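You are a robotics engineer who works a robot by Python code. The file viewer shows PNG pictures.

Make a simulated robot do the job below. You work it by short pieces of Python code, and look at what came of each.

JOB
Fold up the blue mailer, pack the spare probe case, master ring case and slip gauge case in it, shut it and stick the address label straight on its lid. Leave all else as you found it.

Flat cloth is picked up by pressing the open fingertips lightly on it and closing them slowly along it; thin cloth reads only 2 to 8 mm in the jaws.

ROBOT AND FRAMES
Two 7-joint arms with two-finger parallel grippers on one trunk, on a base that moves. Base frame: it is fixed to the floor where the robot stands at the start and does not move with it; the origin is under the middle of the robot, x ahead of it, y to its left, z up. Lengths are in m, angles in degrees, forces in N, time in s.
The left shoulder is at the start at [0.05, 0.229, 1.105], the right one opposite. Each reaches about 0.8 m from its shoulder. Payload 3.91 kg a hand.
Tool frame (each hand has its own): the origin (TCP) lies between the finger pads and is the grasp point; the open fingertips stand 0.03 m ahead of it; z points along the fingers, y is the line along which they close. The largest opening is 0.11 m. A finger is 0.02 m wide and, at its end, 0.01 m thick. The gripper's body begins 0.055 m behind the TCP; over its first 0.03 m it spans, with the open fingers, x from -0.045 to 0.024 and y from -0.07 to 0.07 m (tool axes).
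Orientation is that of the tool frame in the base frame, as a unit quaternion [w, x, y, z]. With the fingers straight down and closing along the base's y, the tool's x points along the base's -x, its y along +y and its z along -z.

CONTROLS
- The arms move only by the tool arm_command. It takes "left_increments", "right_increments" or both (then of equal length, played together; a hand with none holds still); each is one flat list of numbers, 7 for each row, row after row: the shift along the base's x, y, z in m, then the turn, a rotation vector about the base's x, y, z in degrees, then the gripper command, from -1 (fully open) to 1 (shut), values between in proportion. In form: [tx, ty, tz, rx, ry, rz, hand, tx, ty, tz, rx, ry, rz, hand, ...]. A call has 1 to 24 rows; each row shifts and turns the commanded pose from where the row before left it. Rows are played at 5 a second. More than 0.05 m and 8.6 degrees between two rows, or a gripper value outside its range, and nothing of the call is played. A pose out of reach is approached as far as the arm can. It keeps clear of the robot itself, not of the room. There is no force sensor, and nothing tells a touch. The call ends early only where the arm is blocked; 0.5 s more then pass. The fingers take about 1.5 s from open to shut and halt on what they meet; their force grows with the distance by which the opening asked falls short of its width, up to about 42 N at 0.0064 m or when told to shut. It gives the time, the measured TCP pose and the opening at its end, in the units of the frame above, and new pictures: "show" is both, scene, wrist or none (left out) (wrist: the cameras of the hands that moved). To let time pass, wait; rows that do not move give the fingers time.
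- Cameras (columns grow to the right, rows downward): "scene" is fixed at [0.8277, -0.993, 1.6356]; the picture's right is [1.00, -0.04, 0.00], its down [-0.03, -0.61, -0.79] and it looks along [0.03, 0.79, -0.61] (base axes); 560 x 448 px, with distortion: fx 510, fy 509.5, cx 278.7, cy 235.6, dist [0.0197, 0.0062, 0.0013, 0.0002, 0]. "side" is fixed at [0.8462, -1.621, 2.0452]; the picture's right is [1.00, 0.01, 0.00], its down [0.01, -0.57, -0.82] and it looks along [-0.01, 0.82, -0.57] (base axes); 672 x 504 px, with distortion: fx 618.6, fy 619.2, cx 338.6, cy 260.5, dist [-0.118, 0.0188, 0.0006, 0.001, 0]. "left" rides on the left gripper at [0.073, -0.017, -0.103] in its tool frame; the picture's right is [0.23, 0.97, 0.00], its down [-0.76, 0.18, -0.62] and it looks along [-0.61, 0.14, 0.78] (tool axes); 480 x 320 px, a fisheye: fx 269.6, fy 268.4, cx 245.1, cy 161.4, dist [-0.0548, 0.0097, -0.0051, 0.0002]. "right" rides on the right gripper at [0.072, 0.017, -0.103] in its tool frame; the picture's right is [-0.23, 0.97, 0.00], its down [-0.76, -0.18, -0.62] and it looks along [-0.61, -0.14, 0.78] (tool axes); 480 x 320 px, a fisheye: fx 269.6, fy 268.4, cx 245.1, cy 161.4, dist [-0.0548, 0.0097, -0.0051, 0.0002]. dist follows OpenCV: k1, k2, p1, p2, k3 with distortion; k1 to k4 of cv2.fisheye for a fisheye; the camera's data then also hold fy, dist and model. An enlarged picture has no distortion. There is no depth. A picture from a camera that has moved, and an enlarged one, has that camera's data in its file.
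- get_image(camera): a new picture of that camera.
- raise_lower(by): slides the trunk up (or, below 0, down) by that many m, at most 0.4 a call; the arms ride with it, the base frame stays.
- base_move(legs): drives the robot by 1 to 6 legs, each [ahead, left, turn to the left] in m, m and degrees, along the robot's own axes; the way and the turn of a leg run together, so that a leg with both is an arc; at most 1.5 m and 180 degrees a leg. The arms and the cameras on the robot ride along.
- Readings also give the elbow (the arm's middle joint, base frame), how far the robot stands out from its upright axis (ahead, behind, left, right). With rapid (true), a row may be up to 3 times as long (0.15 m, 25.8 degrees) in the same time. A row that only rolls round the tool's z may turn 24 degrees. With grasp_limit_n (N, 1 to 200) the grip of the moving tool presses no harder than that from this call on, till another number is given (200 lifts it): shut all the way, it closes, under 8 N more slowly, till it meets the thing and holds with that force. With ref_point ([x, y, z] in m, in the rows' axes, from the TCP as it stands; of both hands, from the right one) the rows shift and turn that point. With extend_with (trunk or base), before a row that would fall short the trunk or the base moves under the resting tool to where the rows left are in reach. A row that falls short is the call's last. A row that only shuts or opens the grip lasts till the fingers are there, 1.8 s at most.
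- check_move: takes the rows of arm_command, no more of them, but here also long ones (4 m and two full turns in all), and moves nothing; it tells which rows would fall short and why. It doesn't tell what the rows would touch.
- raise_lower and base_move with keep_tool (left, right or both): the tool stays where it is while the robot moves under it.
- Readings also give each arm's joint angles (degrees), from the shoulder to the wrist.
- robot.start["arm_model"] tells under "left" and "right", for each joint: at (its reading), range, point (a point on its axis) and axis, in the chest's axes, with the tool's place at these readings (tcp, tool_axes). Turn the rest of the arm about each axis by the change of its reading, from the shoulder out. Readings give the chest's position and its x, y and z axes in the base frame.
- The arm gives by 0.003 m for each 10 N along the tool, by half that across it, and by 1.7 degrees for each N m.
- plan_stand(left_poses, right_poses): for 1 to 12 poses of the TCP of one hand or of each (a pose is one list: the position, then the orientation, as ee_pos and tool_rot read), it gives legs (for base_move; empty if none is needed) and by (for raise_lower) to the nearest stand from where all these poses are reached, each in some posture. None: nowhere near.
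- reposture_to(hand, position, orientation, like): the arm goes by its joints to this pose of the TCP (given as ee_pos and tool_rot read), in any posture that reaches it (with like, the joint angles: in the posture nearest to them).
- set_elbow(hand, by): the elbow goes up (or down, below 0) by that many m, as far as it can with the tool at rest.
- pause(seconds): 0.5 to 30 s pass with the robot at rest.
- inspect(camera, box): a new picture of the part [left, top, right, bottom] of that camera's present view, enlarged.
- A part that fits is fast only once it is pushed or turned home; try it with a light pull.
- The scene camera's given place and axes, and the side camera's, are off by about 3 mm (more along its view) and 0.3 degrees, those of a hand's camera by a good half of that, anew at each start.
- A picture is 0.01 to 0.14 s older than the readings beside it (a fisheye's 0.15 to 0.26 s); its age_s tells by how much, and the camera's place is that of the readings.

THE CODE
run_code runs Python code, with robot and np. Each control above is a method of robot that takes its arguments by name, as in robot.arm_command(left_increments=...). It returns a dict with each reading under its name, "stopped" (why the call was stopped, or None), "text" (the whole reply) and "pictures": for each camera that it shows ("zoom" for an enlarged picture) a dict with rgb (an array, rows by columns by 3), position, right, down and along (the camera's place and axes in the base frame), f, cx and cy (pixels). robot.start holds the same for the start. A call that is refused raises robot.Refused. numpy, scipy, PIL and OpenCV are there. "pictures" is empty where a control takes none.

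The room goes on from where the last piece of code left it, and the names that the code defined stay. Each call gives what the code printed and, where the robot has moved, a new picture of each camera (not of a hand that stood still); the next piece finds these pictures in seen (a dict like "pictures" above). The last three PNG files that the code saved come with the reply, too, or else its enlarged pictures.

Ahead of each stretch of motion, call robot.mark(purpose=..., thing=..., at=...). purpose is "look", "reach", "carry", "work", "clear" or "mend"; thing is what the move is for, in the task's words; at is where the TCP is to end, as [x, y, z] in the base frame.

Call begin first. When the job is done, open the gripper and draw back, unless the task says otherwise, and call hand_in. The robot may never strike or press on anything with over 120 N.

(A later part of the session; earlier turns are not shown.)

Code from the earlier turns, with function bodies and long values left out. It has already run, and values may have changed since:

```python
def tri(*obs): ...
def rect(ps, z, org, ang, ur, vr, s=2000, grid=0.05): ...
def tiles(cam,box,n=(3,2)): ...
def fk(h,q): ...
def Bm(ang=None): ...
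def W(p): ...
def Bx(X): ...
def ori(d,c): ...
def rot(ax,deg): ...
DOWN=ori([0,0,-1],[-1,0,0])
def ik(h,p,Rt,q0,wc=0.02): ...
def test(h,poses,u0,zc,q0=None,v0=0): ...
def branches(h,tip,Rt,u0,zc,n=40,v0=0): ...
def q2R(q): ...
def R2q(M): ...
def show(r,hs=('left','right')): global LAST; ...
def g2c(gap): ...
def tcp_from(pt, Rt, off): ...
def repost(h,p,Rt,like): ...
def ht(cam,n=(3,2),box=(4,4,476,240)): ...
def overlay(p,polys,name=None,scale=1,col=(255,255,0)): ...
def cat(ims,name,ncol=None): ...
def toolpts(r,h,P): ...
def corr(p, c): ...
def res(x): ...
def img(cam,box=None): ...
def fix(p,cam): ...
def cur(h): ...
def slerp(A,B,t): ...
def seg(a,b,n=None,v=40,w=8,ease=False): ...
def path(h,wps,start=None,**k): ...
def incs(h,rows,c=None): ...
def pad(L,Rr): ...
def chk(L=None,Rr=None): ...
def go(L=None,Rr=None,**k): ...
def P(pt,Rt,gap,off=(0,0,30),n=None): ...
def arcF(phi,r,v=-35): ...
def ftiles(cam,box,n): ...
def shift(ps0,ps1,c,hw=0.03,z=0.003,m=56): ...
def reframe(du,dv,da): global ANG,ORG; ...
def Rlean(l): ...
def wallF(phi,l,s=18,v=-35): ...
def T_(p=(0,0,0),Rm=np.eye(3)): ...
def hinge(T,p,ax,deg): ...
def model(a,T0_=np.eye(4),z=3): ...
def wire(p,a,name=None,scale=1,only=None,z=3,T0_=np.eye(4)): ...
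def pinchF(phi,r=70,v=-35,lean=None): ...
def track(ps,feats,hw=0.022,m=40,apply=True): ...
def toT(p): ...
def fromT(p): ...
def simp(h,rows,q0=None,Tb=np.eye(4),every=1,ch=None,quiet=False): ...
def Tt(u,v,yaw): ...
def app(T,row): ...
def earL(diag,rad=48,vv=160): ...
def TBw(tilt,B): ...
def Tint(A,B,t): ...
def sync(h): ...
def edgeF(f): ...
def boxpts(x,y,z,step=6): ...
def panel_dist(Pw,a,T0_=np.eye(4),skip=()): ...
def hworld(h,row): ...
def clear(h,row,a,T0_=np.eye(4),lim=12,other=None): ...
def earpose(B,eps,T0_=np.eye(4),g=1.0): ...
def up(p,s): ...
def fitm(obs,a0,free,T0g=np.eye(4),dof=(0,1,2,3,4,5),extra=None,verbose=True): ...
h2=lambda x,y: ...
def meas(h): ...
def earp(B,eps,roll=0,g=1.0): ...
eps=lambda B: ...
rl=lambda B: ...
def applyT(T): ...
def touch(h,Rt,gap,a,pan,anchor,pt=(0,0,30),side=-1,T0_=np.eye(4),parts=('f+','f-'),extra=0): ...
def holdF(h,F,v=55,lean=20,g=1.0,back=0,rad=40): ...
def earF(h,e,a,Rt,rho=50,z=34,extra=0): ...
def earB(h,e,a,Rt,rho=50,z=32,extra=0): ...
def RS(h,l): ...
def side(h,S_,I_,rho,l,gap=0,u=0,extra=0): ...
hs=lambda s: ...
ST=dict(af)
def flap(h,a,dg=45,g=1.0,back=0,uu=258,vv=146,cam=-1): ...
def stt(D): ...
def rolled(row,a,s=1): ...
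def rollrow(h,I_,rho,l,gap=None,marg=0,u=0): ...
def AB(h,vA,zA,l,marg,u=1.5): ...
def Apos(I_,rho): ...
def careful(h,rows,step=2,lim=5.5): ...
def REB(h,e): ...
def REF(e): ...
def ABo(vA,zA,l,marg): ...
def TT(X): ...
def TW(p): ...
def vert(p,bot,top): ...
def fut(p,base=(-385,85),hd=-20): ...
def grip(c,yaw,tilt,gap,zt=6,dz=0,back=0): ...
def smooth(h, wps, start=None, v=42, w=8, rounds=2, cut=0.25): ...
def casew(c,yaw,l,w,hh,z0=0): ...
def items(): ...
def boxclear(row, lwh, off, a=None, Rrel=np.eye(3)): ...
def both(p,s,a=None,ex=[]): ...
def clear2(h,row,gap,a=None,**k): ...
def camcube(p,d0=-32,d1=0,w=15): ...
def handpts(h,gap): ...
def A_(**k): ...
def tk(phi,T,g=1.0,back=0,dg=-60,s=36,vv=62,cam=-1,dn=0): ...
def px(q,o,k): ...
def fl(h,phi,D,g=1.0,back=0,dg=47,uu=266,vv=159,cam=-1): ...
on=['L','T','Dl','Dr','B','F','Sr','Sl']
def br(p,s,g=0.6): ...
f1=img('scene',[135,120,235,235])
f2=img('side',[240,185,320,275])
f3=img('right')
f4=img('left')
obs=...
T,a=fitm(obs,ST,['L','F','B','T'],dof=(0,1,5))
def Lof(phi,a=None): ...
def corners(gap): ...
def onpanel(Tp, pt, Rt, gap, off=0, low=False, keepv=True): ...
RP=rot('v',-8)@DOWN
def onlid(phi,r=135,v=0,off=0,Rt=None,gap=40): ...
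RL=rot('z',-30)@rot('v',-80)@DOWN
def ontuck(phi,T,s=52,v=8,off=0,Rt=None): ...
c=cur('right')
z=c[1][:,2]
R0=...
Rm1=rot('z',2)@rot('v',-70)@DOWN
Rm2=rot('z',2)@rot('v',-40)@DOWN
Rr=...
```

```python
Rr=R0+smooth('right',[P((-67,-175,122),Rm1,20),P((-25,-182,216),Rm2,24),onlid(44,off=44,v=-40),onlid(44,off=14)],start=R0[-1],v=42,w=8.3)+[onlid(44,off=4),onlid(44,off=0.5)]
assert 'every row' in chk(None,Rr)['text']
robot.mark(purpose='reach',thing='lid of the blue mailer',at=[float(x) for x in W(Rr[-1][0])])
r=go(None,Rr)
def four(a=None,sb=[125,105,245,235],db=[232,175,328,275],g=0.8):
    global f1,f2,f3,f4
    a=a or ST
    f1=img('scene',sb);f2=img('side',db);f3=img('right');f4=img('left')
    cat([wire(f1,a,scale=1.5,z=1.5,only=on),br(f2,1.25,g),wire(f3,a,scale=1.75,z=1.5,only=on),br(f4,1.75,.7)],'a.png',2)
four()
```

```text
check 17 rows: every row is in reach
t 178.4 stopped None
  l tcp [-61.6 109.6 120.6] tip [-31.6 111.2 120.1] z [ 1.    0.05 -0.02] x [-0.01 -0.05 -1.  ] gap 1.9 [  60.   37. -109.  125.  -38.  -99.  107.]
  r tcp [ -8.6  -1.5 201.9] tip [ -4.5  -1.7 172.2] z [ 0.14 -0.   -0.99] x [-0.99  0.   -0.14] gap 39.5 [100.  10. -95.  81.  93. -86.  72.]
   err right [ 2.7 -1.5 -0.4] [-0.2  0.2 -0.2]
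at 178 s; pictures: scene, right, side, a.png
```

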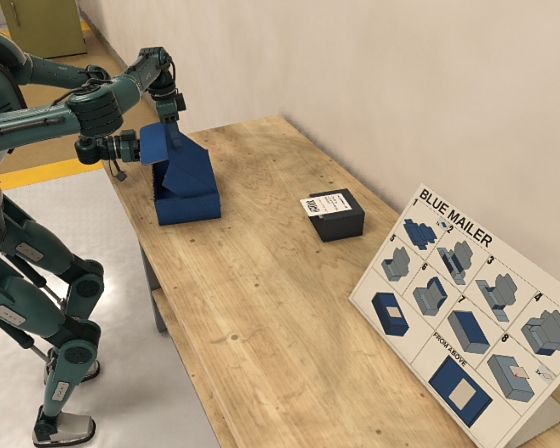

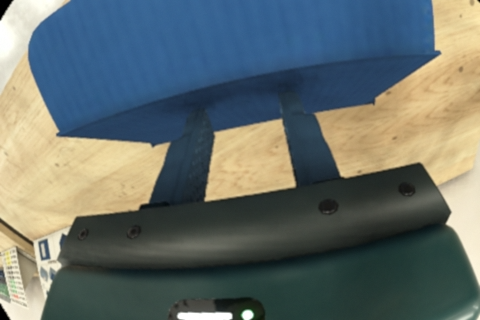

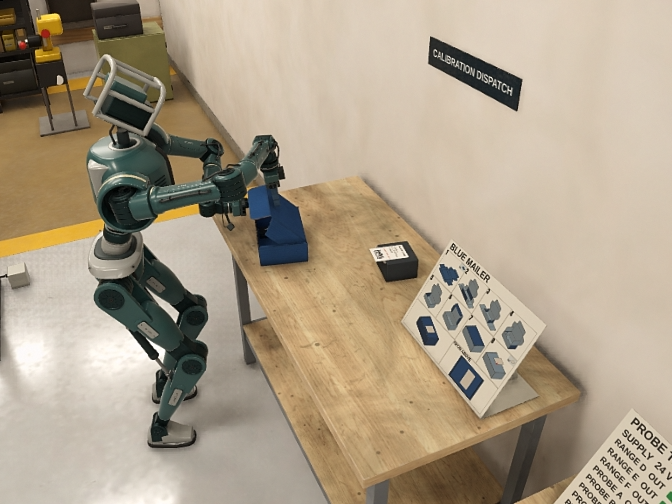

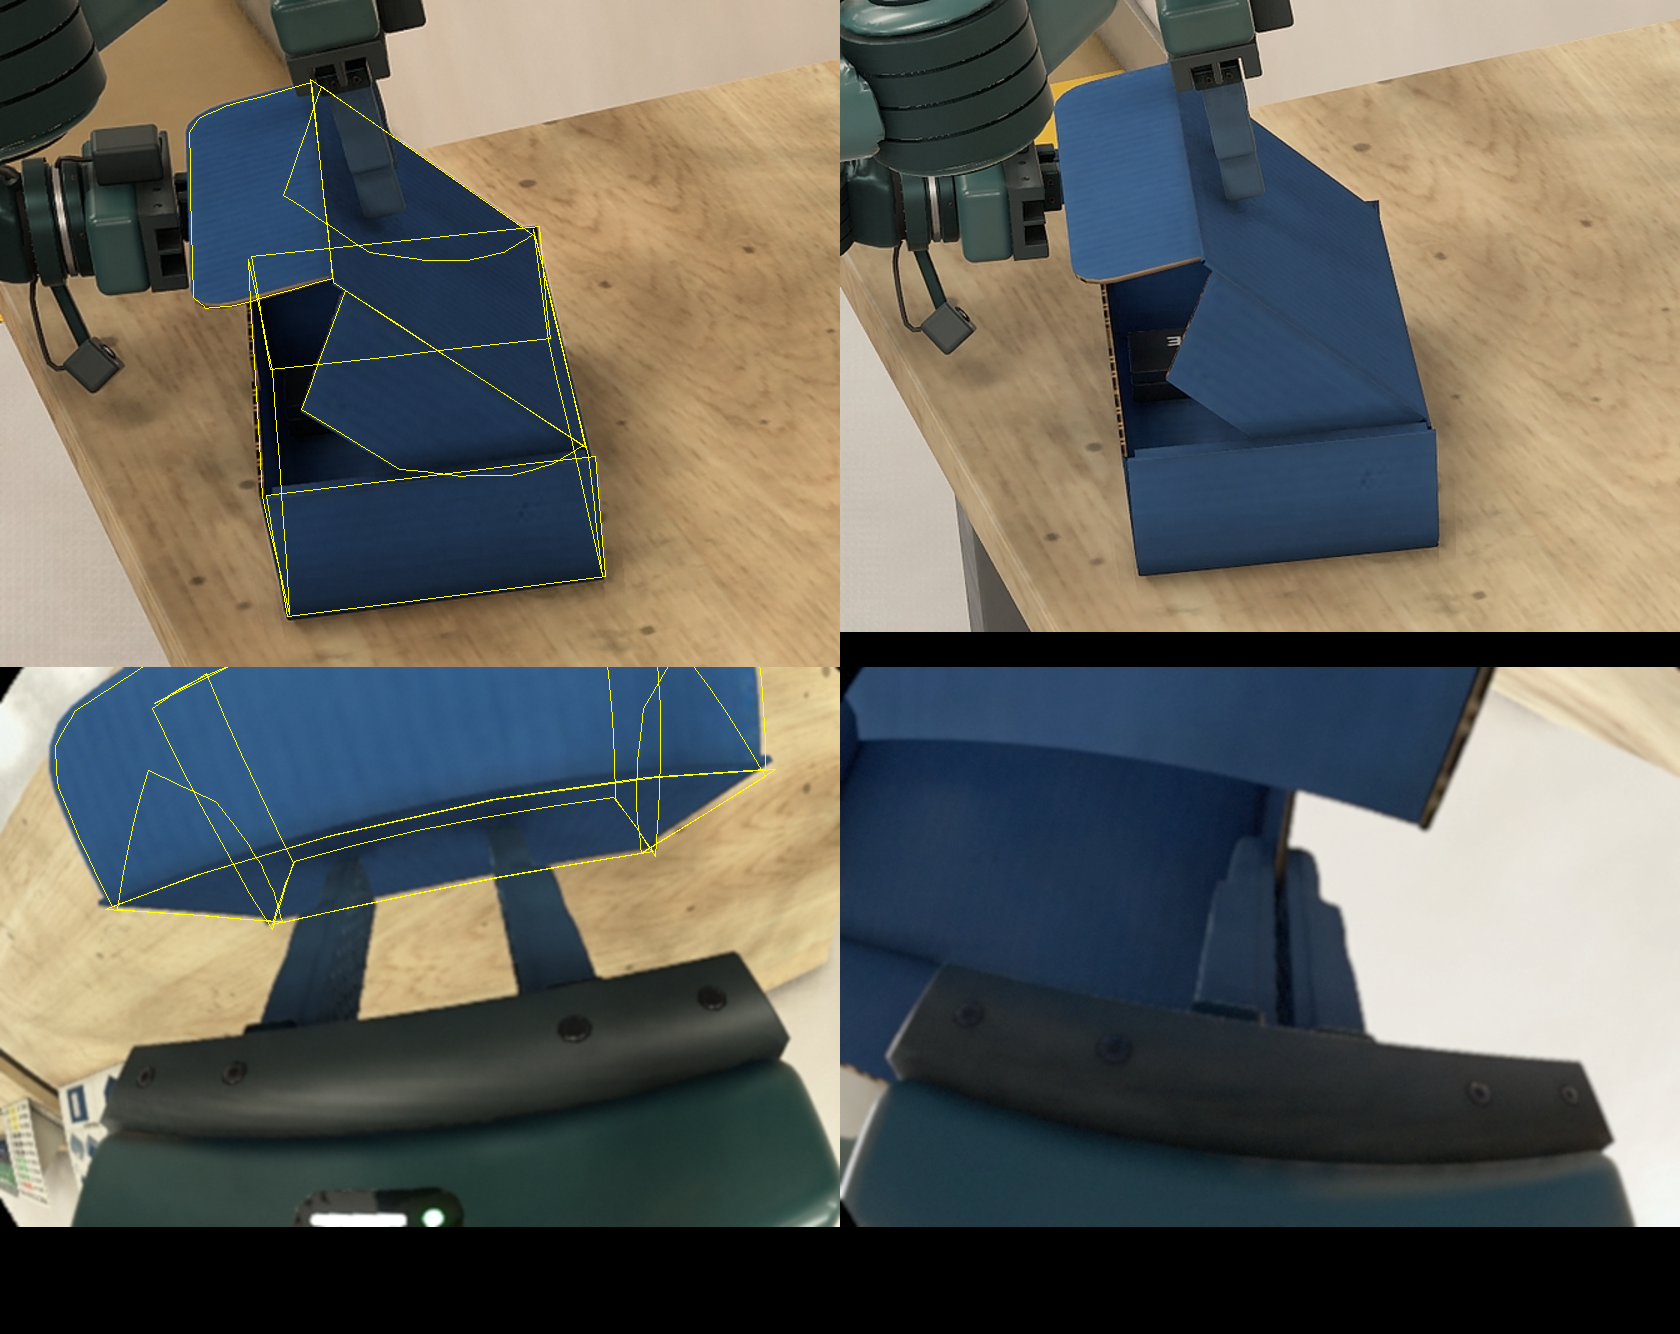

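```python
c=cur('left');z=c[1][:,2]
L0=[(c[0]+[0,2,0],c[1],g2c(16)),(c[0]+[0,5,0],c[1],g2c(26)),(c[0]-20*z+[0,5,1],rot('z',-4)@c[1],g2c(26)),(c[0]-48*z+[0,6,2],rot('z',-11)@c[1],g2c(24))]
RL=rot('z',-32)@rot('v',-80)@DOWN
Rq=rot('z',-34)@rot('v',-84)@DOWN
Lr=L0+smooth('left',[P((-145,100,122),Rq,0),P((-146,45,168),RL,0),ontuck(31,55,off=16),ontuck(31,55,off=3)],start=L0[-1],v=30,w=8.3)
phs=[44]*6+[40,35.5,31]
Rr=[onlid(p,off=0.5 if p==44 else 0) for p in phs]
for i,row in enumerate(Lr):
    p=phs[min(i,len(phs)-1)];print(i,p,np.round(row[0]+30*row[1][:,2]),clear('left',row,A_(L=Lof(p)),lim=24,other=Rr[min(i,len(Rr)-1)]))
q=simp('left',Lr,every=2);rc=chk(Lr,Rr)
print('push')
for p,T in[(31,70),(30,85),(29,95),(28.5,105),(25,105),(21,101)]:
    row=ontuck(p,T);print(p,T,np.round(row[0]+30*row[1][:,2]),clear('left',row,A_(L=Lof(p),T=T),lim=24,other=onlid(p)),end='');q=simp('left',[row],q0=q)
```

```text
0 44 [-32. 112. 121.] ['f+-Dl 2', 'f--Dl 9', 'body-T 23', 'cam-table 20', 'hands 77']
1 44 [-32. 115. 121.] ['f+-Dl 10', 'f--Dl 11', 'body-T 23', 'cam-table 20', 'hands 75']
2 44 [-52. 112. 122.] ['f+-Dl 7', 'f--Dl 14', 'cam-table 21', 'hands 79']
3 44 [-80. 108. 124.] ['f+-Dl 20', 'cam-table 23', 'hands 94']
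4 44 [-98. 106. 123.] ['hands 109']
5 44 [-115.  103.  123.] ['hands 125']
6 40 [-134.   97.  126.] ['hands 131']
7 35.5 [-145.   78.  140.] ['f+-T 23', 'hands 119']
8 31 [-145.   57.  156.] ['f+-T 24', 'hands 96']
9 31 [-137.   34.  165.] ['hands 85']
10 31 [-124.   12.  164.] ['f+-T 19', 'f--T 22', 'hands 75']
11 31 [-109.   -1.  151.] ['f+-T 2', 'f--T 4', 'hands 64']
  0 e 0 0 [  56.   39. -104.  125.  -40.  -97.  104.] elbow [-245.  393.  196.]
  2 e 0 0 [ 49.  43. -99. 129. -46. -91. 101.] elbow [-275.  412.  182.]
  4 e 0 0 [  45.   55. -101.  137.  -54.  -75.  102.] elbow [-318.  456.  201.]
  6 e 0 0 [  44.   66. -101.  142.  -58.  -56.  104.] elbow [-355.  490.  236.]
  7 e 8 2 [ 39.  65. -94. 144. -54. -51.  99.] elbow [-361.  489.  227.]
  8 e 17 3 [ 26.  59. -77. 144. -46. -49.  86.] elbow [-371.  470.  184.]
  9 e 17 3 [ 16.  48. -64. 144. -34. -49.  67.] elbow [-383.  434.  133.]
  10 e 5 1 [ 18.  42. -63. 144. -26. -55.  58.] elbow [-368.  407.  113.]
  11 e 0 0 [ 20.  39. -63. 140. -25. -55.  58.] elbow [-360.  395.  106.]
check 12 rows: left hand would fall short: row 8, 9 (row 8: joint 4 at its end (1 is at the shoulder); short by 0.015 m and 2.0 degrees; another posture of the arm reaches the last pose; with extend_with the robot looks for a place from which the rows are in reach)
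push
31 70 [-101.   -1.  136.] ['f+-T 0', 'f--T 3', 'hands 58']  0 e 0 0 [ 19.  39. -63. 137. -27. -51.  59.] elbow [-364.  395.  105.]
30 85 [-92.  -1. 124.] ['f+-T 0', 'f--T 4', 'hands 50']  0 e 0 0 [ 18.  39. -63. 135. -28. -49.  61.] elbow [-366.  395.  104.]
29 95 [-85.  -1. 116.] ['f+-T 0', 'f--T 4', 'hands 44']  0 e 0 0 [ 18.  39. -62. 132. -28. -47.  62.] elbow [-365.  394.  104.]
28.5 105 [-77.  -1. 111.] ['f+-T 0', 'f--T 5', 'hands 38']  0 e 0 0 [ 19.  38. -62. 131. -28. -45.  62.] elbow [-363.  393.  104.]
25 105 [-78.  -1. 102.] ['f+-F 16', 'f+-T 0', 'f--F 16', 'f--T 5', 'hands 38']  0 e 0 0 [ 17.  38. -62. 130. -30. -44.  63.] elbow [-368.  392.  101.]
21 101 [-83.  -1.  92.] ['f+-F 5', 'f+-T 0', 'f--F 6', 'f--T 5', 'cam-table 14', 'hands 39']  0 e 0 0 [ 15.  38. -62. 129. -33. -43.  64.] elbow [-376.  392.   98.]
at 178 s; pictures: scene, side
```

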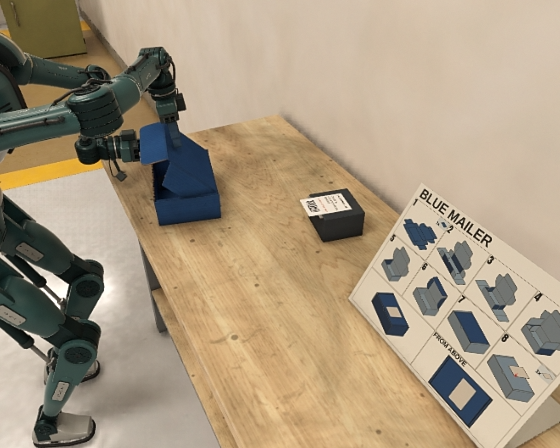

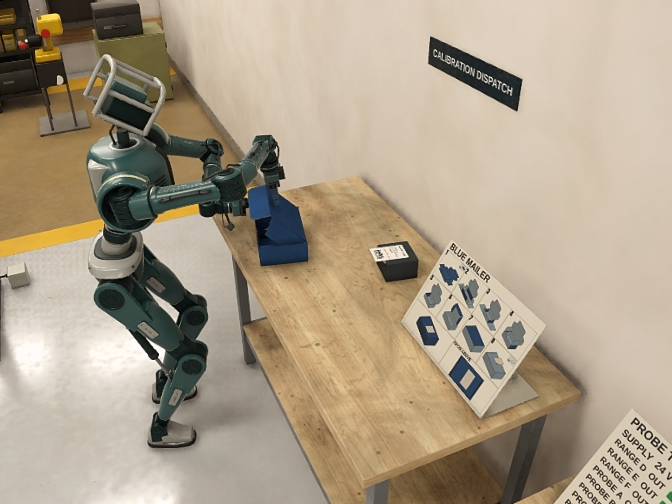

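```python
Rq=rot('z',-40)@rot('v',-91)@DOWN;Rq2=rot('z',-46)@rot('v',-91)@DOWN;Rq3=rot('z',-37)@rot('v',-85)@DOWN
RL=rot('z',-34)@rot('v',-81)@DOWN
Lr=L0+smooth('left',[P((-142,100,121),Rq,0),P((-146,45,164),Rq2,0),ontuck(31,55,off=16,Rt=Rq3),ontuck(31,55,off=3)],start=L0[-1],v=30,w=8.3)
phs=[44]*6+[40,35.5,31]
Rr=[onlid(p,off=0.5 if p==44 else 0) for p in phs]
for i,row in enumerate(Lr):
    p=phs[min(i,len(phs)-1)];print(i,p,np.round(row[0]+30*row[1][:,2]),clear('left',row,A_(L=Lof(p)),lim=24,other=Rr[min(i,len(Rr)-1)]))
q=simp('left',Lr,every=2);rc=chk(Lr,Rr)
for p,T in[(28.5,105),(21,101)]:
    row=ontuck(p,T);print(p,T,np.round(row[0]+30*row[1][:,2]),clear('left',row,A_(L=Lof(p),T=T),lim=30,other=onlid(p)))
```

```text
0 44 [-32. 112. 121.] ['f+-Dl 2', 'f--Dl 9', 'body-T 23', 'cam-table 20', 'hands 77']
1 44 [-32. 115. 121.] ['f+-Dl 10', 'f--Dl 11', 'body-T 23', 'cam-table 20', 'hands 75']
2 44 [-52. 112. 122.] ['f+-Dl 7', 'f--Dl 14', 'cam-table 21', 'hands 79']
3 44 [-80. 108. 124.] ['f+-Dl 20', 'cam-table 23', 'hands 94']
4 44 [-95. 106. 123.] ['cam-table 20', 'hands 108']
5 44 [-111.  103.  122.] ['cam-table 18', 'hands 122']
6 40 [-126.   99.  124.] ['cam-table 18', 'hands 127']
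7 35.5 [-141.   86.  132.] ['f+-T 19', 'hands 122']
8 31 [-144.   62.  150.] ['f+-T 18', 'hands 99']
9 31 [-138.   36.  162.] ['f+-T 22', 'hands 87']
10 31 [-124.   12.  163.] ['f+-T 17', 'f--T 21', 'hands 75']
11 31 [-110.   -1.  151.] ['f+-T 2', 'f--T 5', 'hands 64']
  0 e 0 0 [  56.   39. -104.  125.  -40.  -97.  104.] elbow [-245.  393.  196.]
  2 e 0 0 [ 49.  43. -99. 129. -46. -91. 101.] elbow [-275.  412.  182.]
  4 e 0 0 [  45.   55. -102.  136.  -57.  -74.  104.] elbow [-319.  458.  202.]
  6 e 0 0 [  44.   66. -102.  137.  -71.  -53.  116.] elbow [-357.  491.  236.]
  8 e 0 0 [ 46.  67. -99. 140. -71. -41. 116.] elbow [-357.  494.  244.]
  10 e 0 0 [ 51.  53. -97. 141. -43. -53.  93.] elbow [-297.  450.  211.]
  11 e 0 0 [ 52.  45. -95. 140. -32. -63.  85.] elbow [-272.  421.  196.]
check 12 rows: every row is in reach
28.5 105 [-77.  -1. 111.] ['f+-F 26', 'f+-T 0', 'f--F 25', 'f--T 5', 'hands 39']
21 101 [-83.  -1.  92.] ['f+-F 5', 'f+-T 0', 'f--F 6', 'f--T 5', 'body-F 29', 'cam-table 12', 'hands 39']
at 178 s; pictures: scene, side
```

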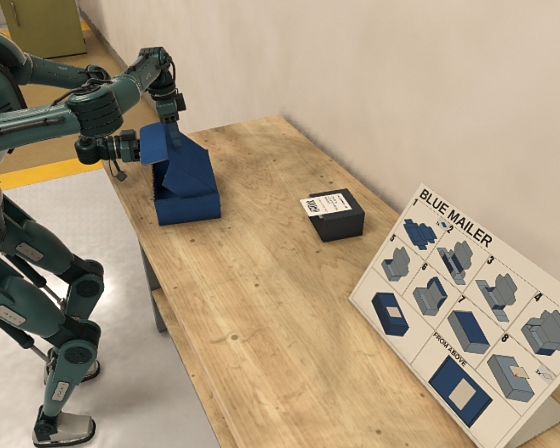

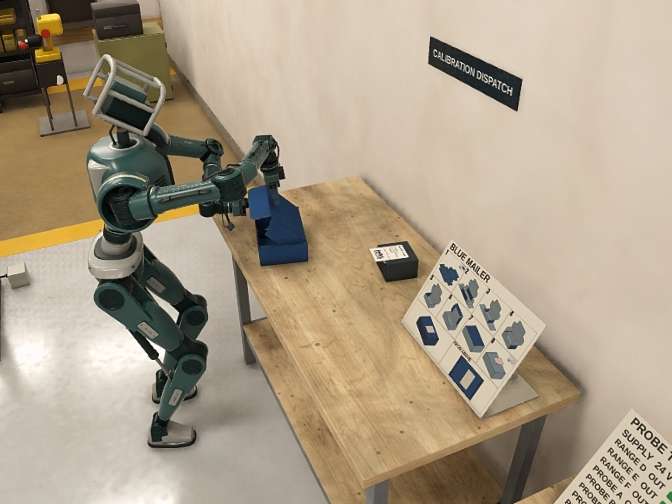

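```python
robot.mark(purpose='work',thing='lid and tuck flap of the blue mailer',at=[float(x) for x in W(ontuck(28.5,105)[0])])
r=go(Lr,Rr)
ST.update(L=Lof(31))
four()
```

```text
t 181.2 stopped None
  l tcp [-135.    15.7  155.2] tip [-110.5   -1.   150.5] z [ 0.82 -0.56 -0.16] x [-0.13  0.09 -0.99] gap 0.0 [  69.   42. -113.  140.  -33.  -70.   98.]
  r tcp [-28.6  -0.7 178.7] tip [-24.5  -0.9 149. ] z [ 0.14 -0.   -0.99] x [-0.99  0.   -0.14] gap 39.4 [ 99.  11. -96.  87.  91. -84.  76.]
   err left [-0.8  0.  -0.2] [-0.1 -0.  -0.2]
   err right [ 1.9 -0.7  0.8] [-0.2  0.2 -0.3]
at 181 s; pictures: scene, right, left, side, a.png
```

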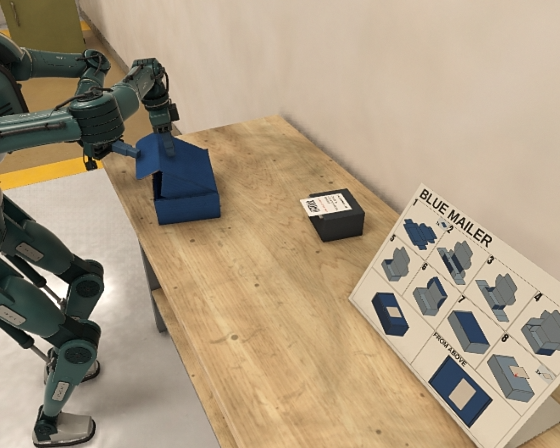

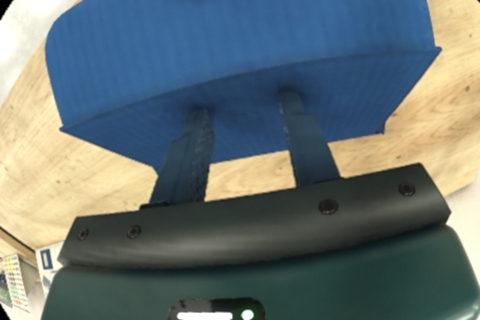

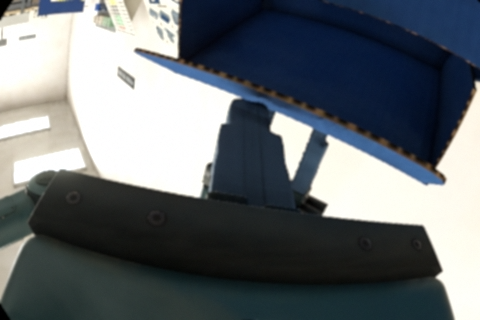

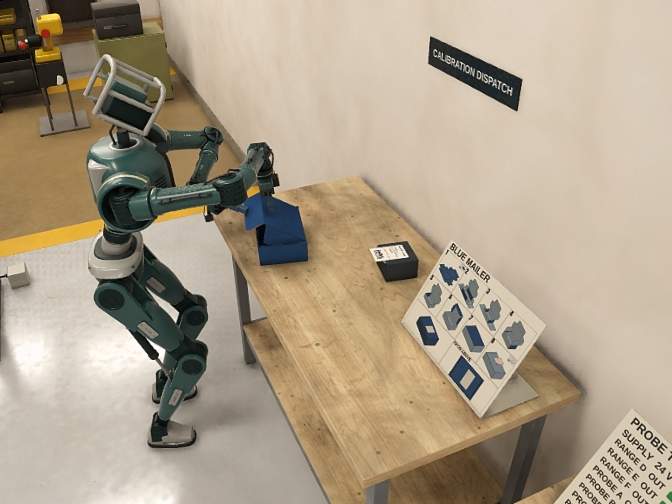

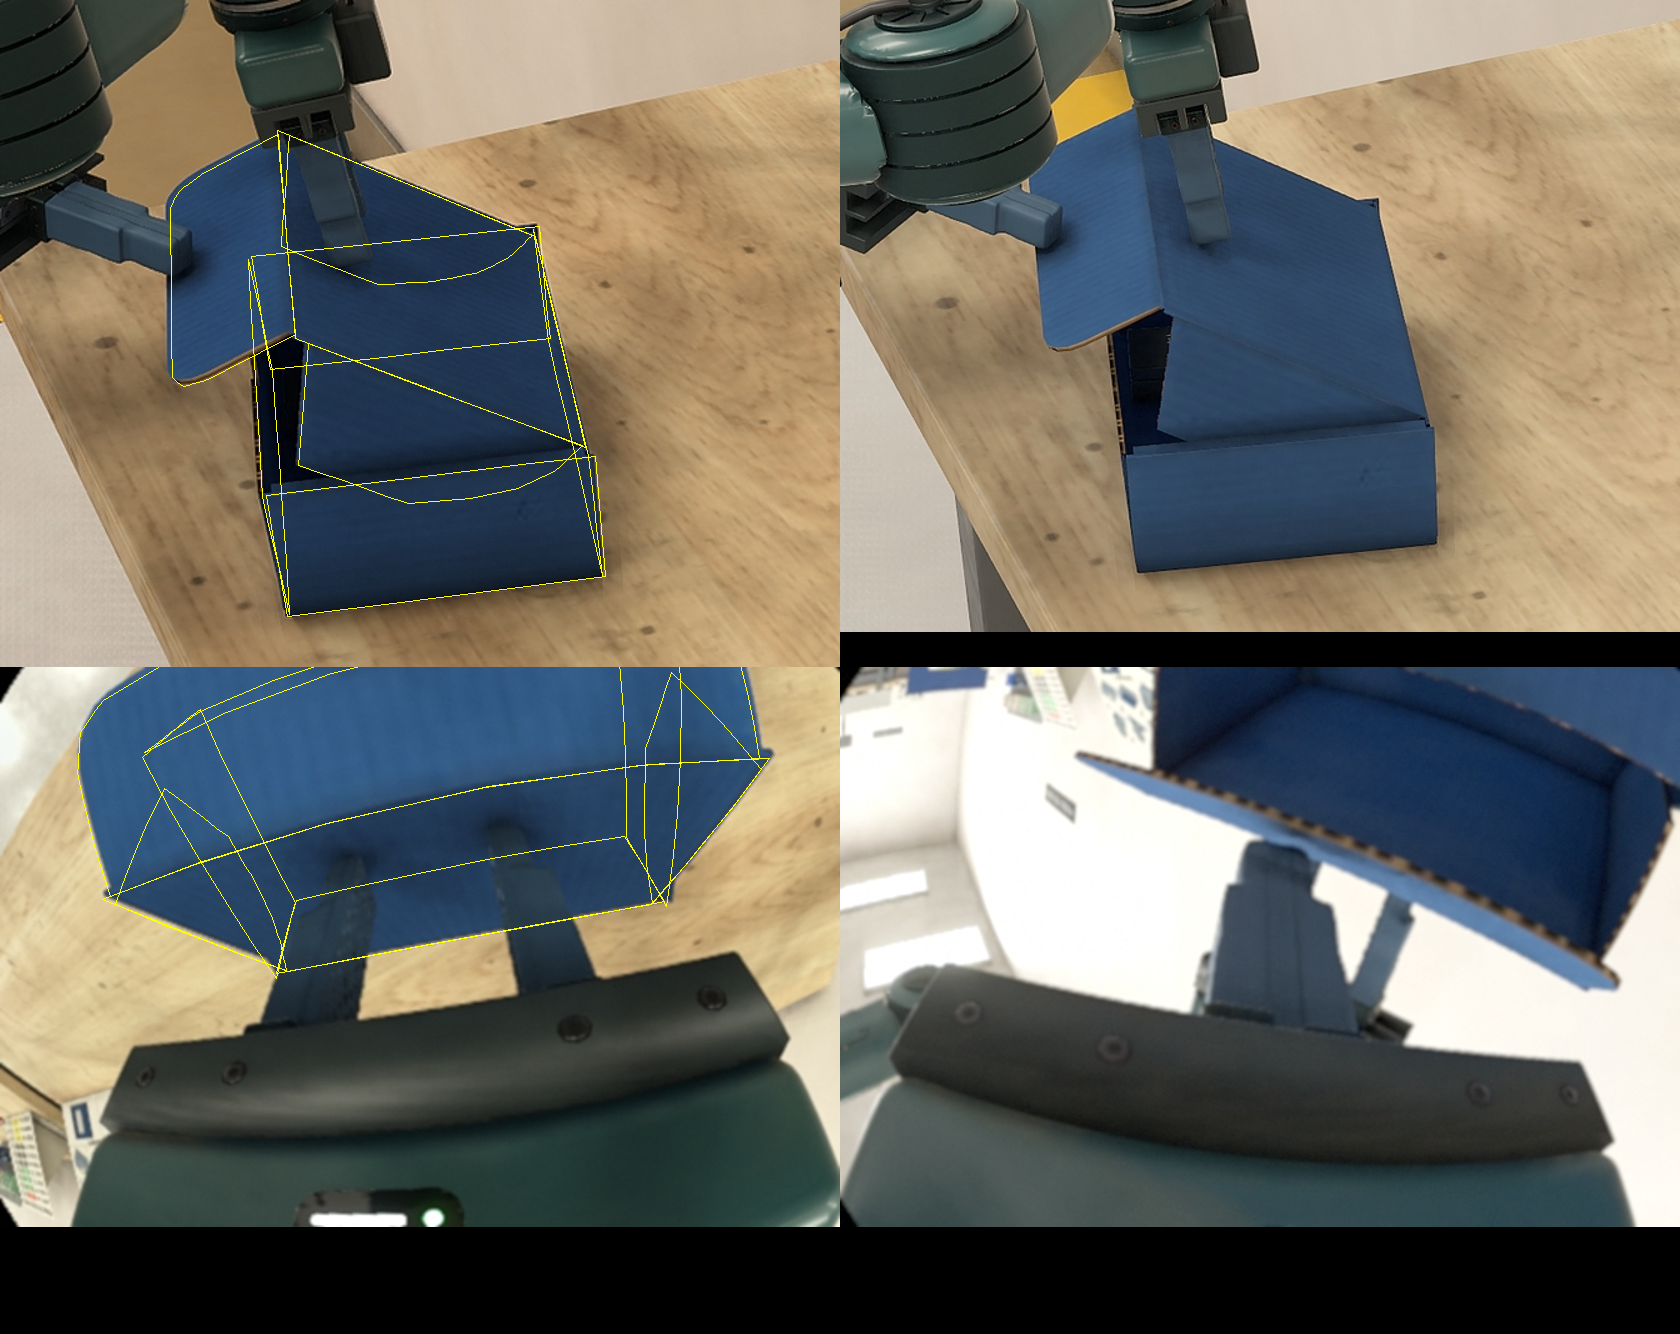

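```python
sq=[(31.5,58),(31.5,70),(31,81),(30.5,91),(30,99),(29.5,105)]
Lr=[ontuck(p,T) for p,T in sq];Rr=[onlid(p-0.7) for p,T in sq]
r=go(Lr,Rr)
ST.update(L=Lof(29.5),T=105)
four()
```

```text
t 182.9 stopped None
  l tcp [-102.1   15.3  119. ] tip [-77.6  -1.4 114.3] z [ 0.82 -0.56 -0.16] x [-0.13  0.09 -0.99] gap 0.0 [  68.   42. -114.  130.  -37.  -63.  103.]
  r tcp [-31.9  -0.3 174.3] tip [-27.9  -0.5 144.6] z [ 0.14 -0.   -0.99] x [-0.99  0.   -0.14] gap 39.4 [ 98.  11. -97.  88.  90. -84.  77.]
   err left [-0.6 -0.4  0.1] [-0.1 -0.  -0.2]
   err right [ 1.2 -0.3  0.9] [-0.2  0.2 -0.2]
at 183 s; pictures: scene, right, left, side, a.png
```

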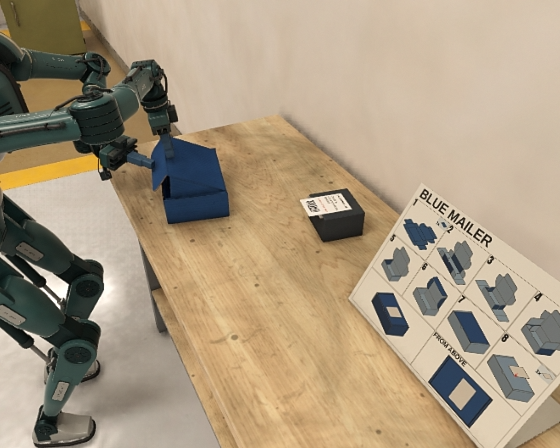

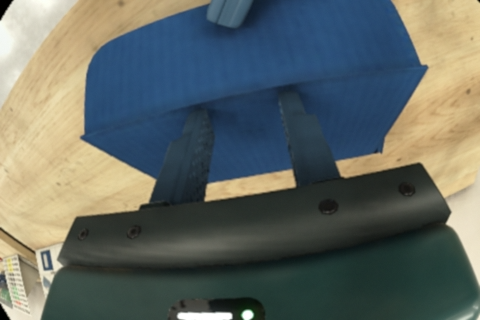

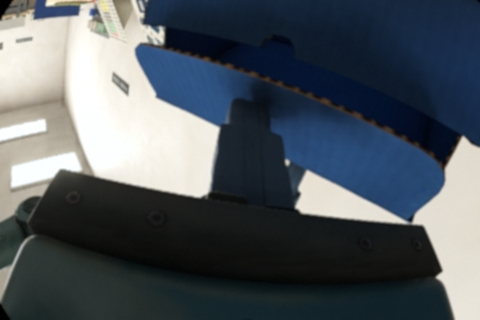

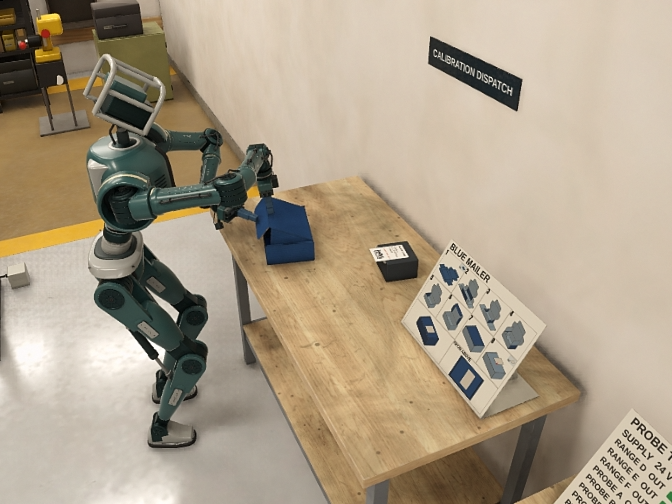

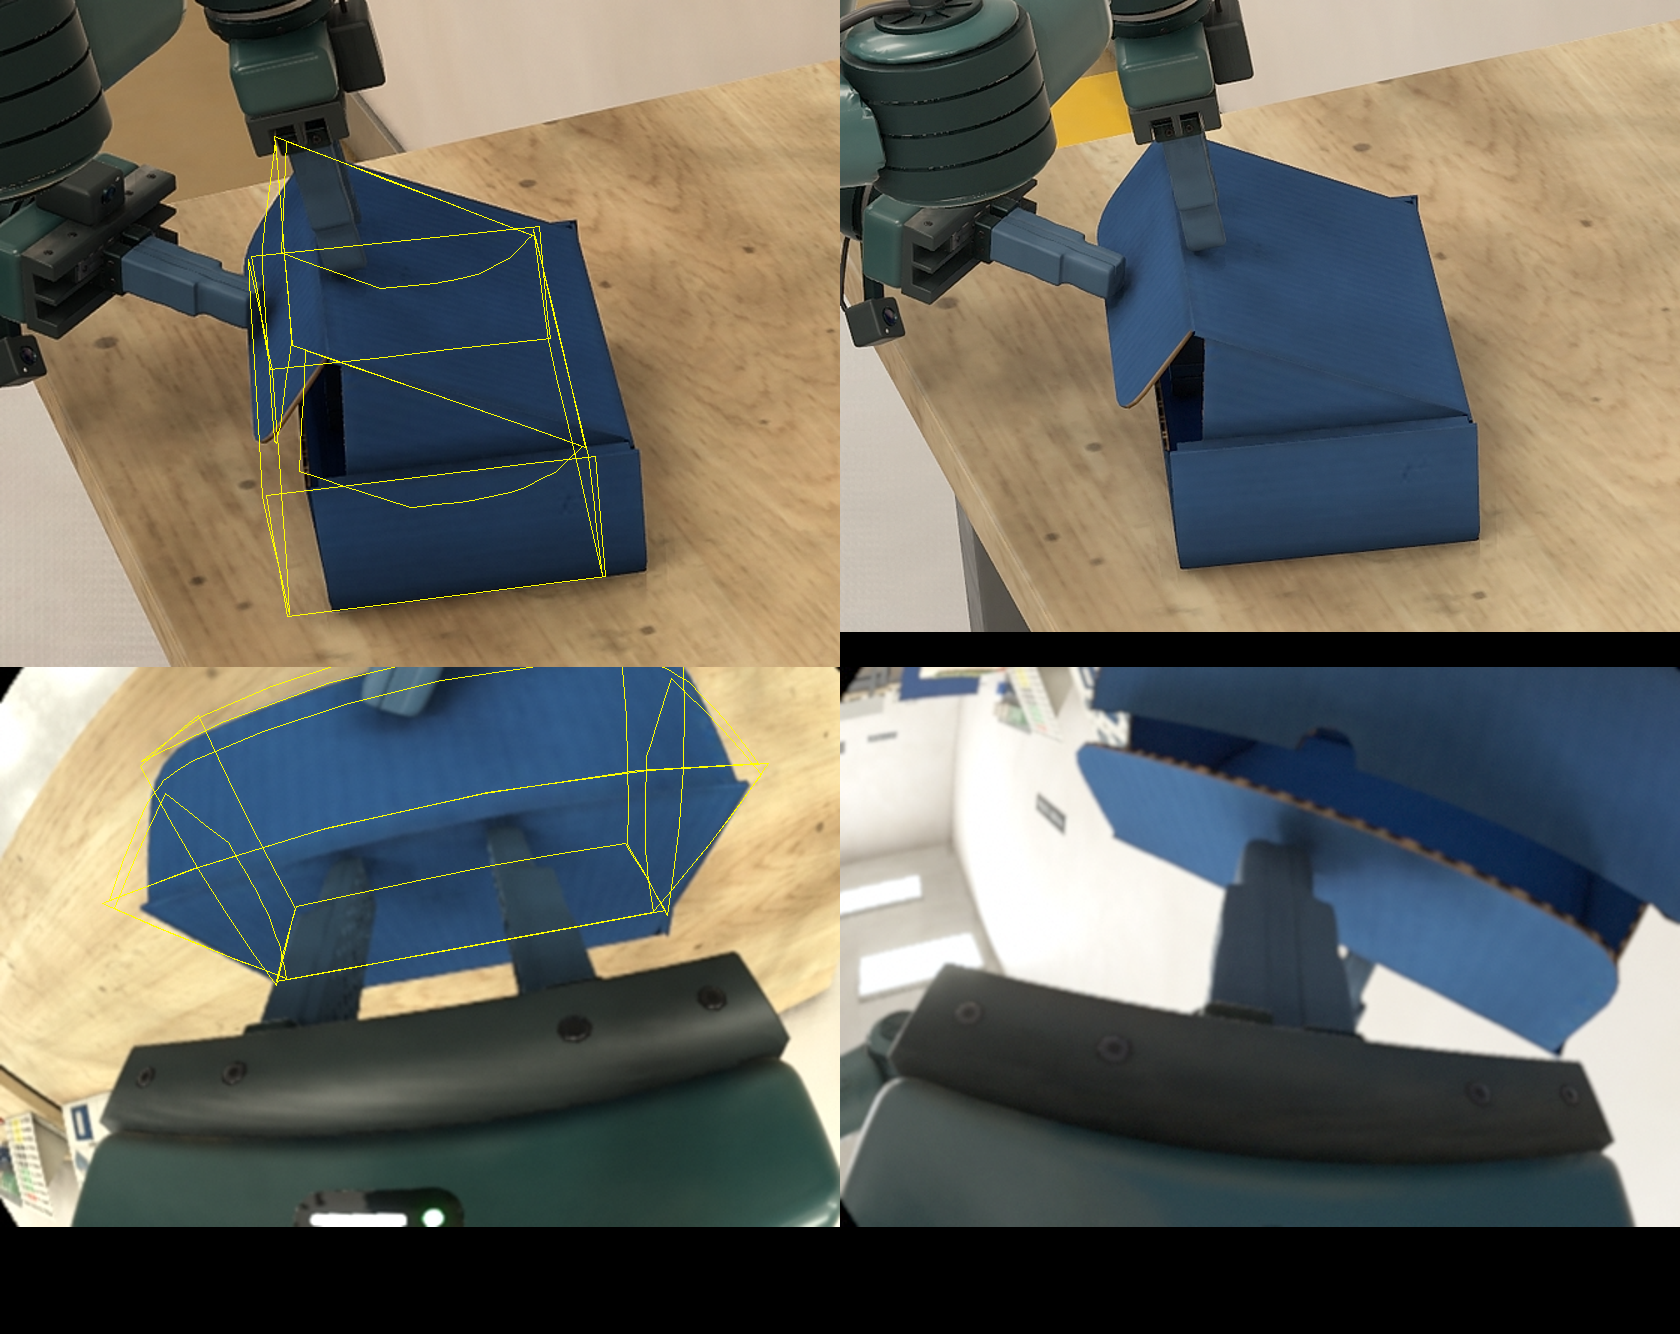

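```python
g1=img('scene',[145,130,235,230]);g2=img('side',[250,195,322,270])
cat([br(g1,1.5,.75),br(g2,1.25,.75)],'a.png',2)
```

```text
at 183 s; pictures: a.png
```

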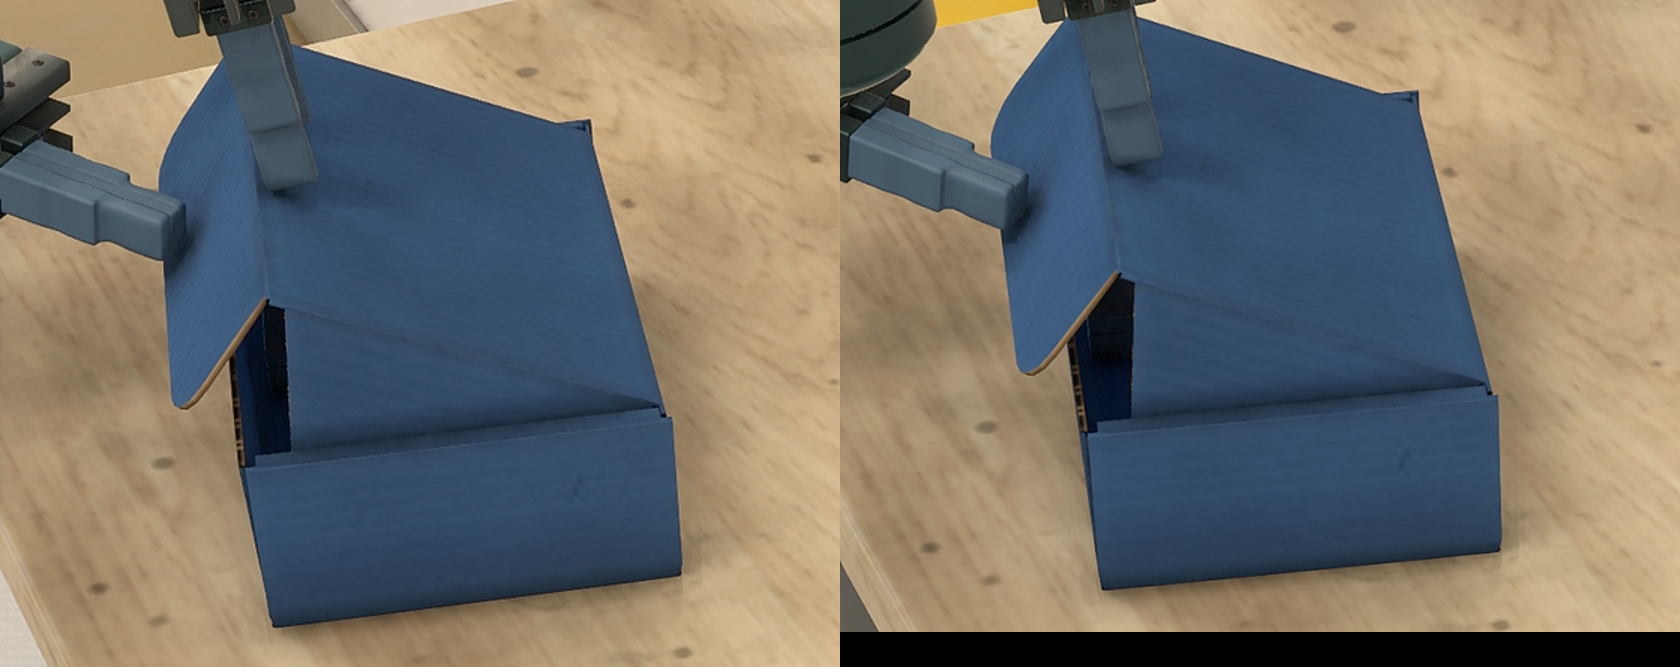

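```python
o2=(840,0)
obs=[(g1,'base',(-83,-127,1),px((274,627),(0,0),1.5)),(g1,'base',(83,-127,1),px((681,574),(0,0),1.5)),
(g1,'base',(-83,-127,78.5),px((246,468),(0,0),1.5)),(g1,'base',(83,-127,78.5),px((671,418),(0,0),1.5)),
(g1,'base',(83,127,78.5),px((590,121),(0,0),1.5)),(g1,'L',(316,-115,0.5),px((269,301),(0,0),1.5)),(g1,'T',(385,-91,0),px((173,398),(0,0),1.5)),(g1,'T',(385,91,0),px((159,180),(0,0),1.5)),(g1,'B',(157,-124,0),px((666,414),(0,0),1.5)),
(g2,'base',(-83,-127,1),px((1103,590),o2,1.25)),(g2,'base',(83,-127,1),px((1501,550),o2,1.25)),
(g2,'base',(-83,-127,78.5),px((1089,434),o2,1.25)),(g2,'base',(83,-127,78.5),px((1497,395),o2,1.25)),
(g2,'base',(83,127,78.5),px((1418,91),o2,1.25)),(g2,'L',(316,-115,0.5),px((1119,273),o2,1.25)),(g2,'T',(385,-91,0),px((1018,365),o2,1.25)),(g2,'T',(385,91,0),px((991,135),o2,1.25)),
(g1,'F',(-156.7,-124,1.5),px((241,466),(0,0),1.5)),(g2,'F',(-156.7,-124,1.5),px((1083,432),o2,1.25)),
(f3,'L',(316,-115,0),px((143,907),(0,667),1.75)),(f3,'L',(316,115,0),px((750,783),(0,667),1.75)),(f4,'L',(316,115,0),px((1560,1055),(840,667),1.75)),(f4,'L',(316,-115,0),px((1114,838),(840,667),1.75))]
a0=A_(L=65,T=75)
T,a=fitm(obs,a0,['L','F','B','T'],dof=(0,1,5))
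T2,a2=fitm(obs,a0,['L','F','B','T'])
M=model(a,T);m=meas('left');C=corners(0)@m[1].T+m[0];q=(C-M['T'][0][:3,3])@M['T'][0][:3,:3];k=np.argmax(q[:,2]);print('contact s,v,depth',q[k]-[316,0,0],'phi',180-a['B']-a['L'],'tip',(M['T'][0]@[385,0,0,1])[:3])
m=meas('right');C=corners(40)@m[1].T+m[0];q=(C-M['L'][0][:3,3])@M['L'][0][:3,:3];k=np.argmax(q[:,2]);print('R on lid',q[k]-[157,0,0])
cat([wire(g1,a,scale=1.5,z=1.5,only=on,T0_=T),wire(g2,a,scale=1.25,z=1.5,only=on,T0_=T),wire(f3,a,scale=1.75,z=1.5,only=on,T0_=T),wire(f4,a,scale=1.75,z=1.5,only=on,T0_=T)],'a.png',2)
```

```text
pos [22.5  2.3  0. ] rot [0.   0.   0.03] {'F': 87.7, 'B': 91.6, 'L': 64.0, 'EBl': 90.0, 'EFr': 90.0, 'EBr': 90.0, 'Dr': 89.5, 'Dl': 89.5, 'Sr': 90.0, 'Ir': 180.0, 'EFl': 90.0, 'Sl': 90.0, 'Il': 180.0, 'T': 76.8} res [0.8 0.7 0.5 0.9 2.2 0.5 1.8 0.3 0.7 1.4 0.2 1.3 0.7 1.8 0.5 1.6 4.  0.6
 0.3 2.9 2.7 1.5 0.8]
pos [22.5  3.  -1.3] rot [-0.24  0.01  0.08] {'F': 87.6, 'B': 91.9, 'L': 63.4, 'EBl': 90.0, 'EFr': 90.0, 'EBr': 90.0, 'Dr': 89.5, 'Dl': 89.5, 'Sr': 90.0, 'Ir': 180.0, 'EFl': 90.0, 'Sl': 90.0, 'Il': 180.0, 'T': 77.0} res [0.7 0.9 0.4 0.8 1.  0.6 1.5 0.2 1.  1.3 0.5 1.1 0.5 0.7 0.2 1.4 4.5 0.8
 0.4 2.4 1.9 2.1 1.6]
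contact s,v,depth [48.7291569   5.21073843 -0.64939046] phi 24.420875889278136 tip [-85.99306519   2.27218518  88.80888361]
R on lid [154.49184024  26.56176969  -2.06506751]
at 183 s; pictures: a.png
```

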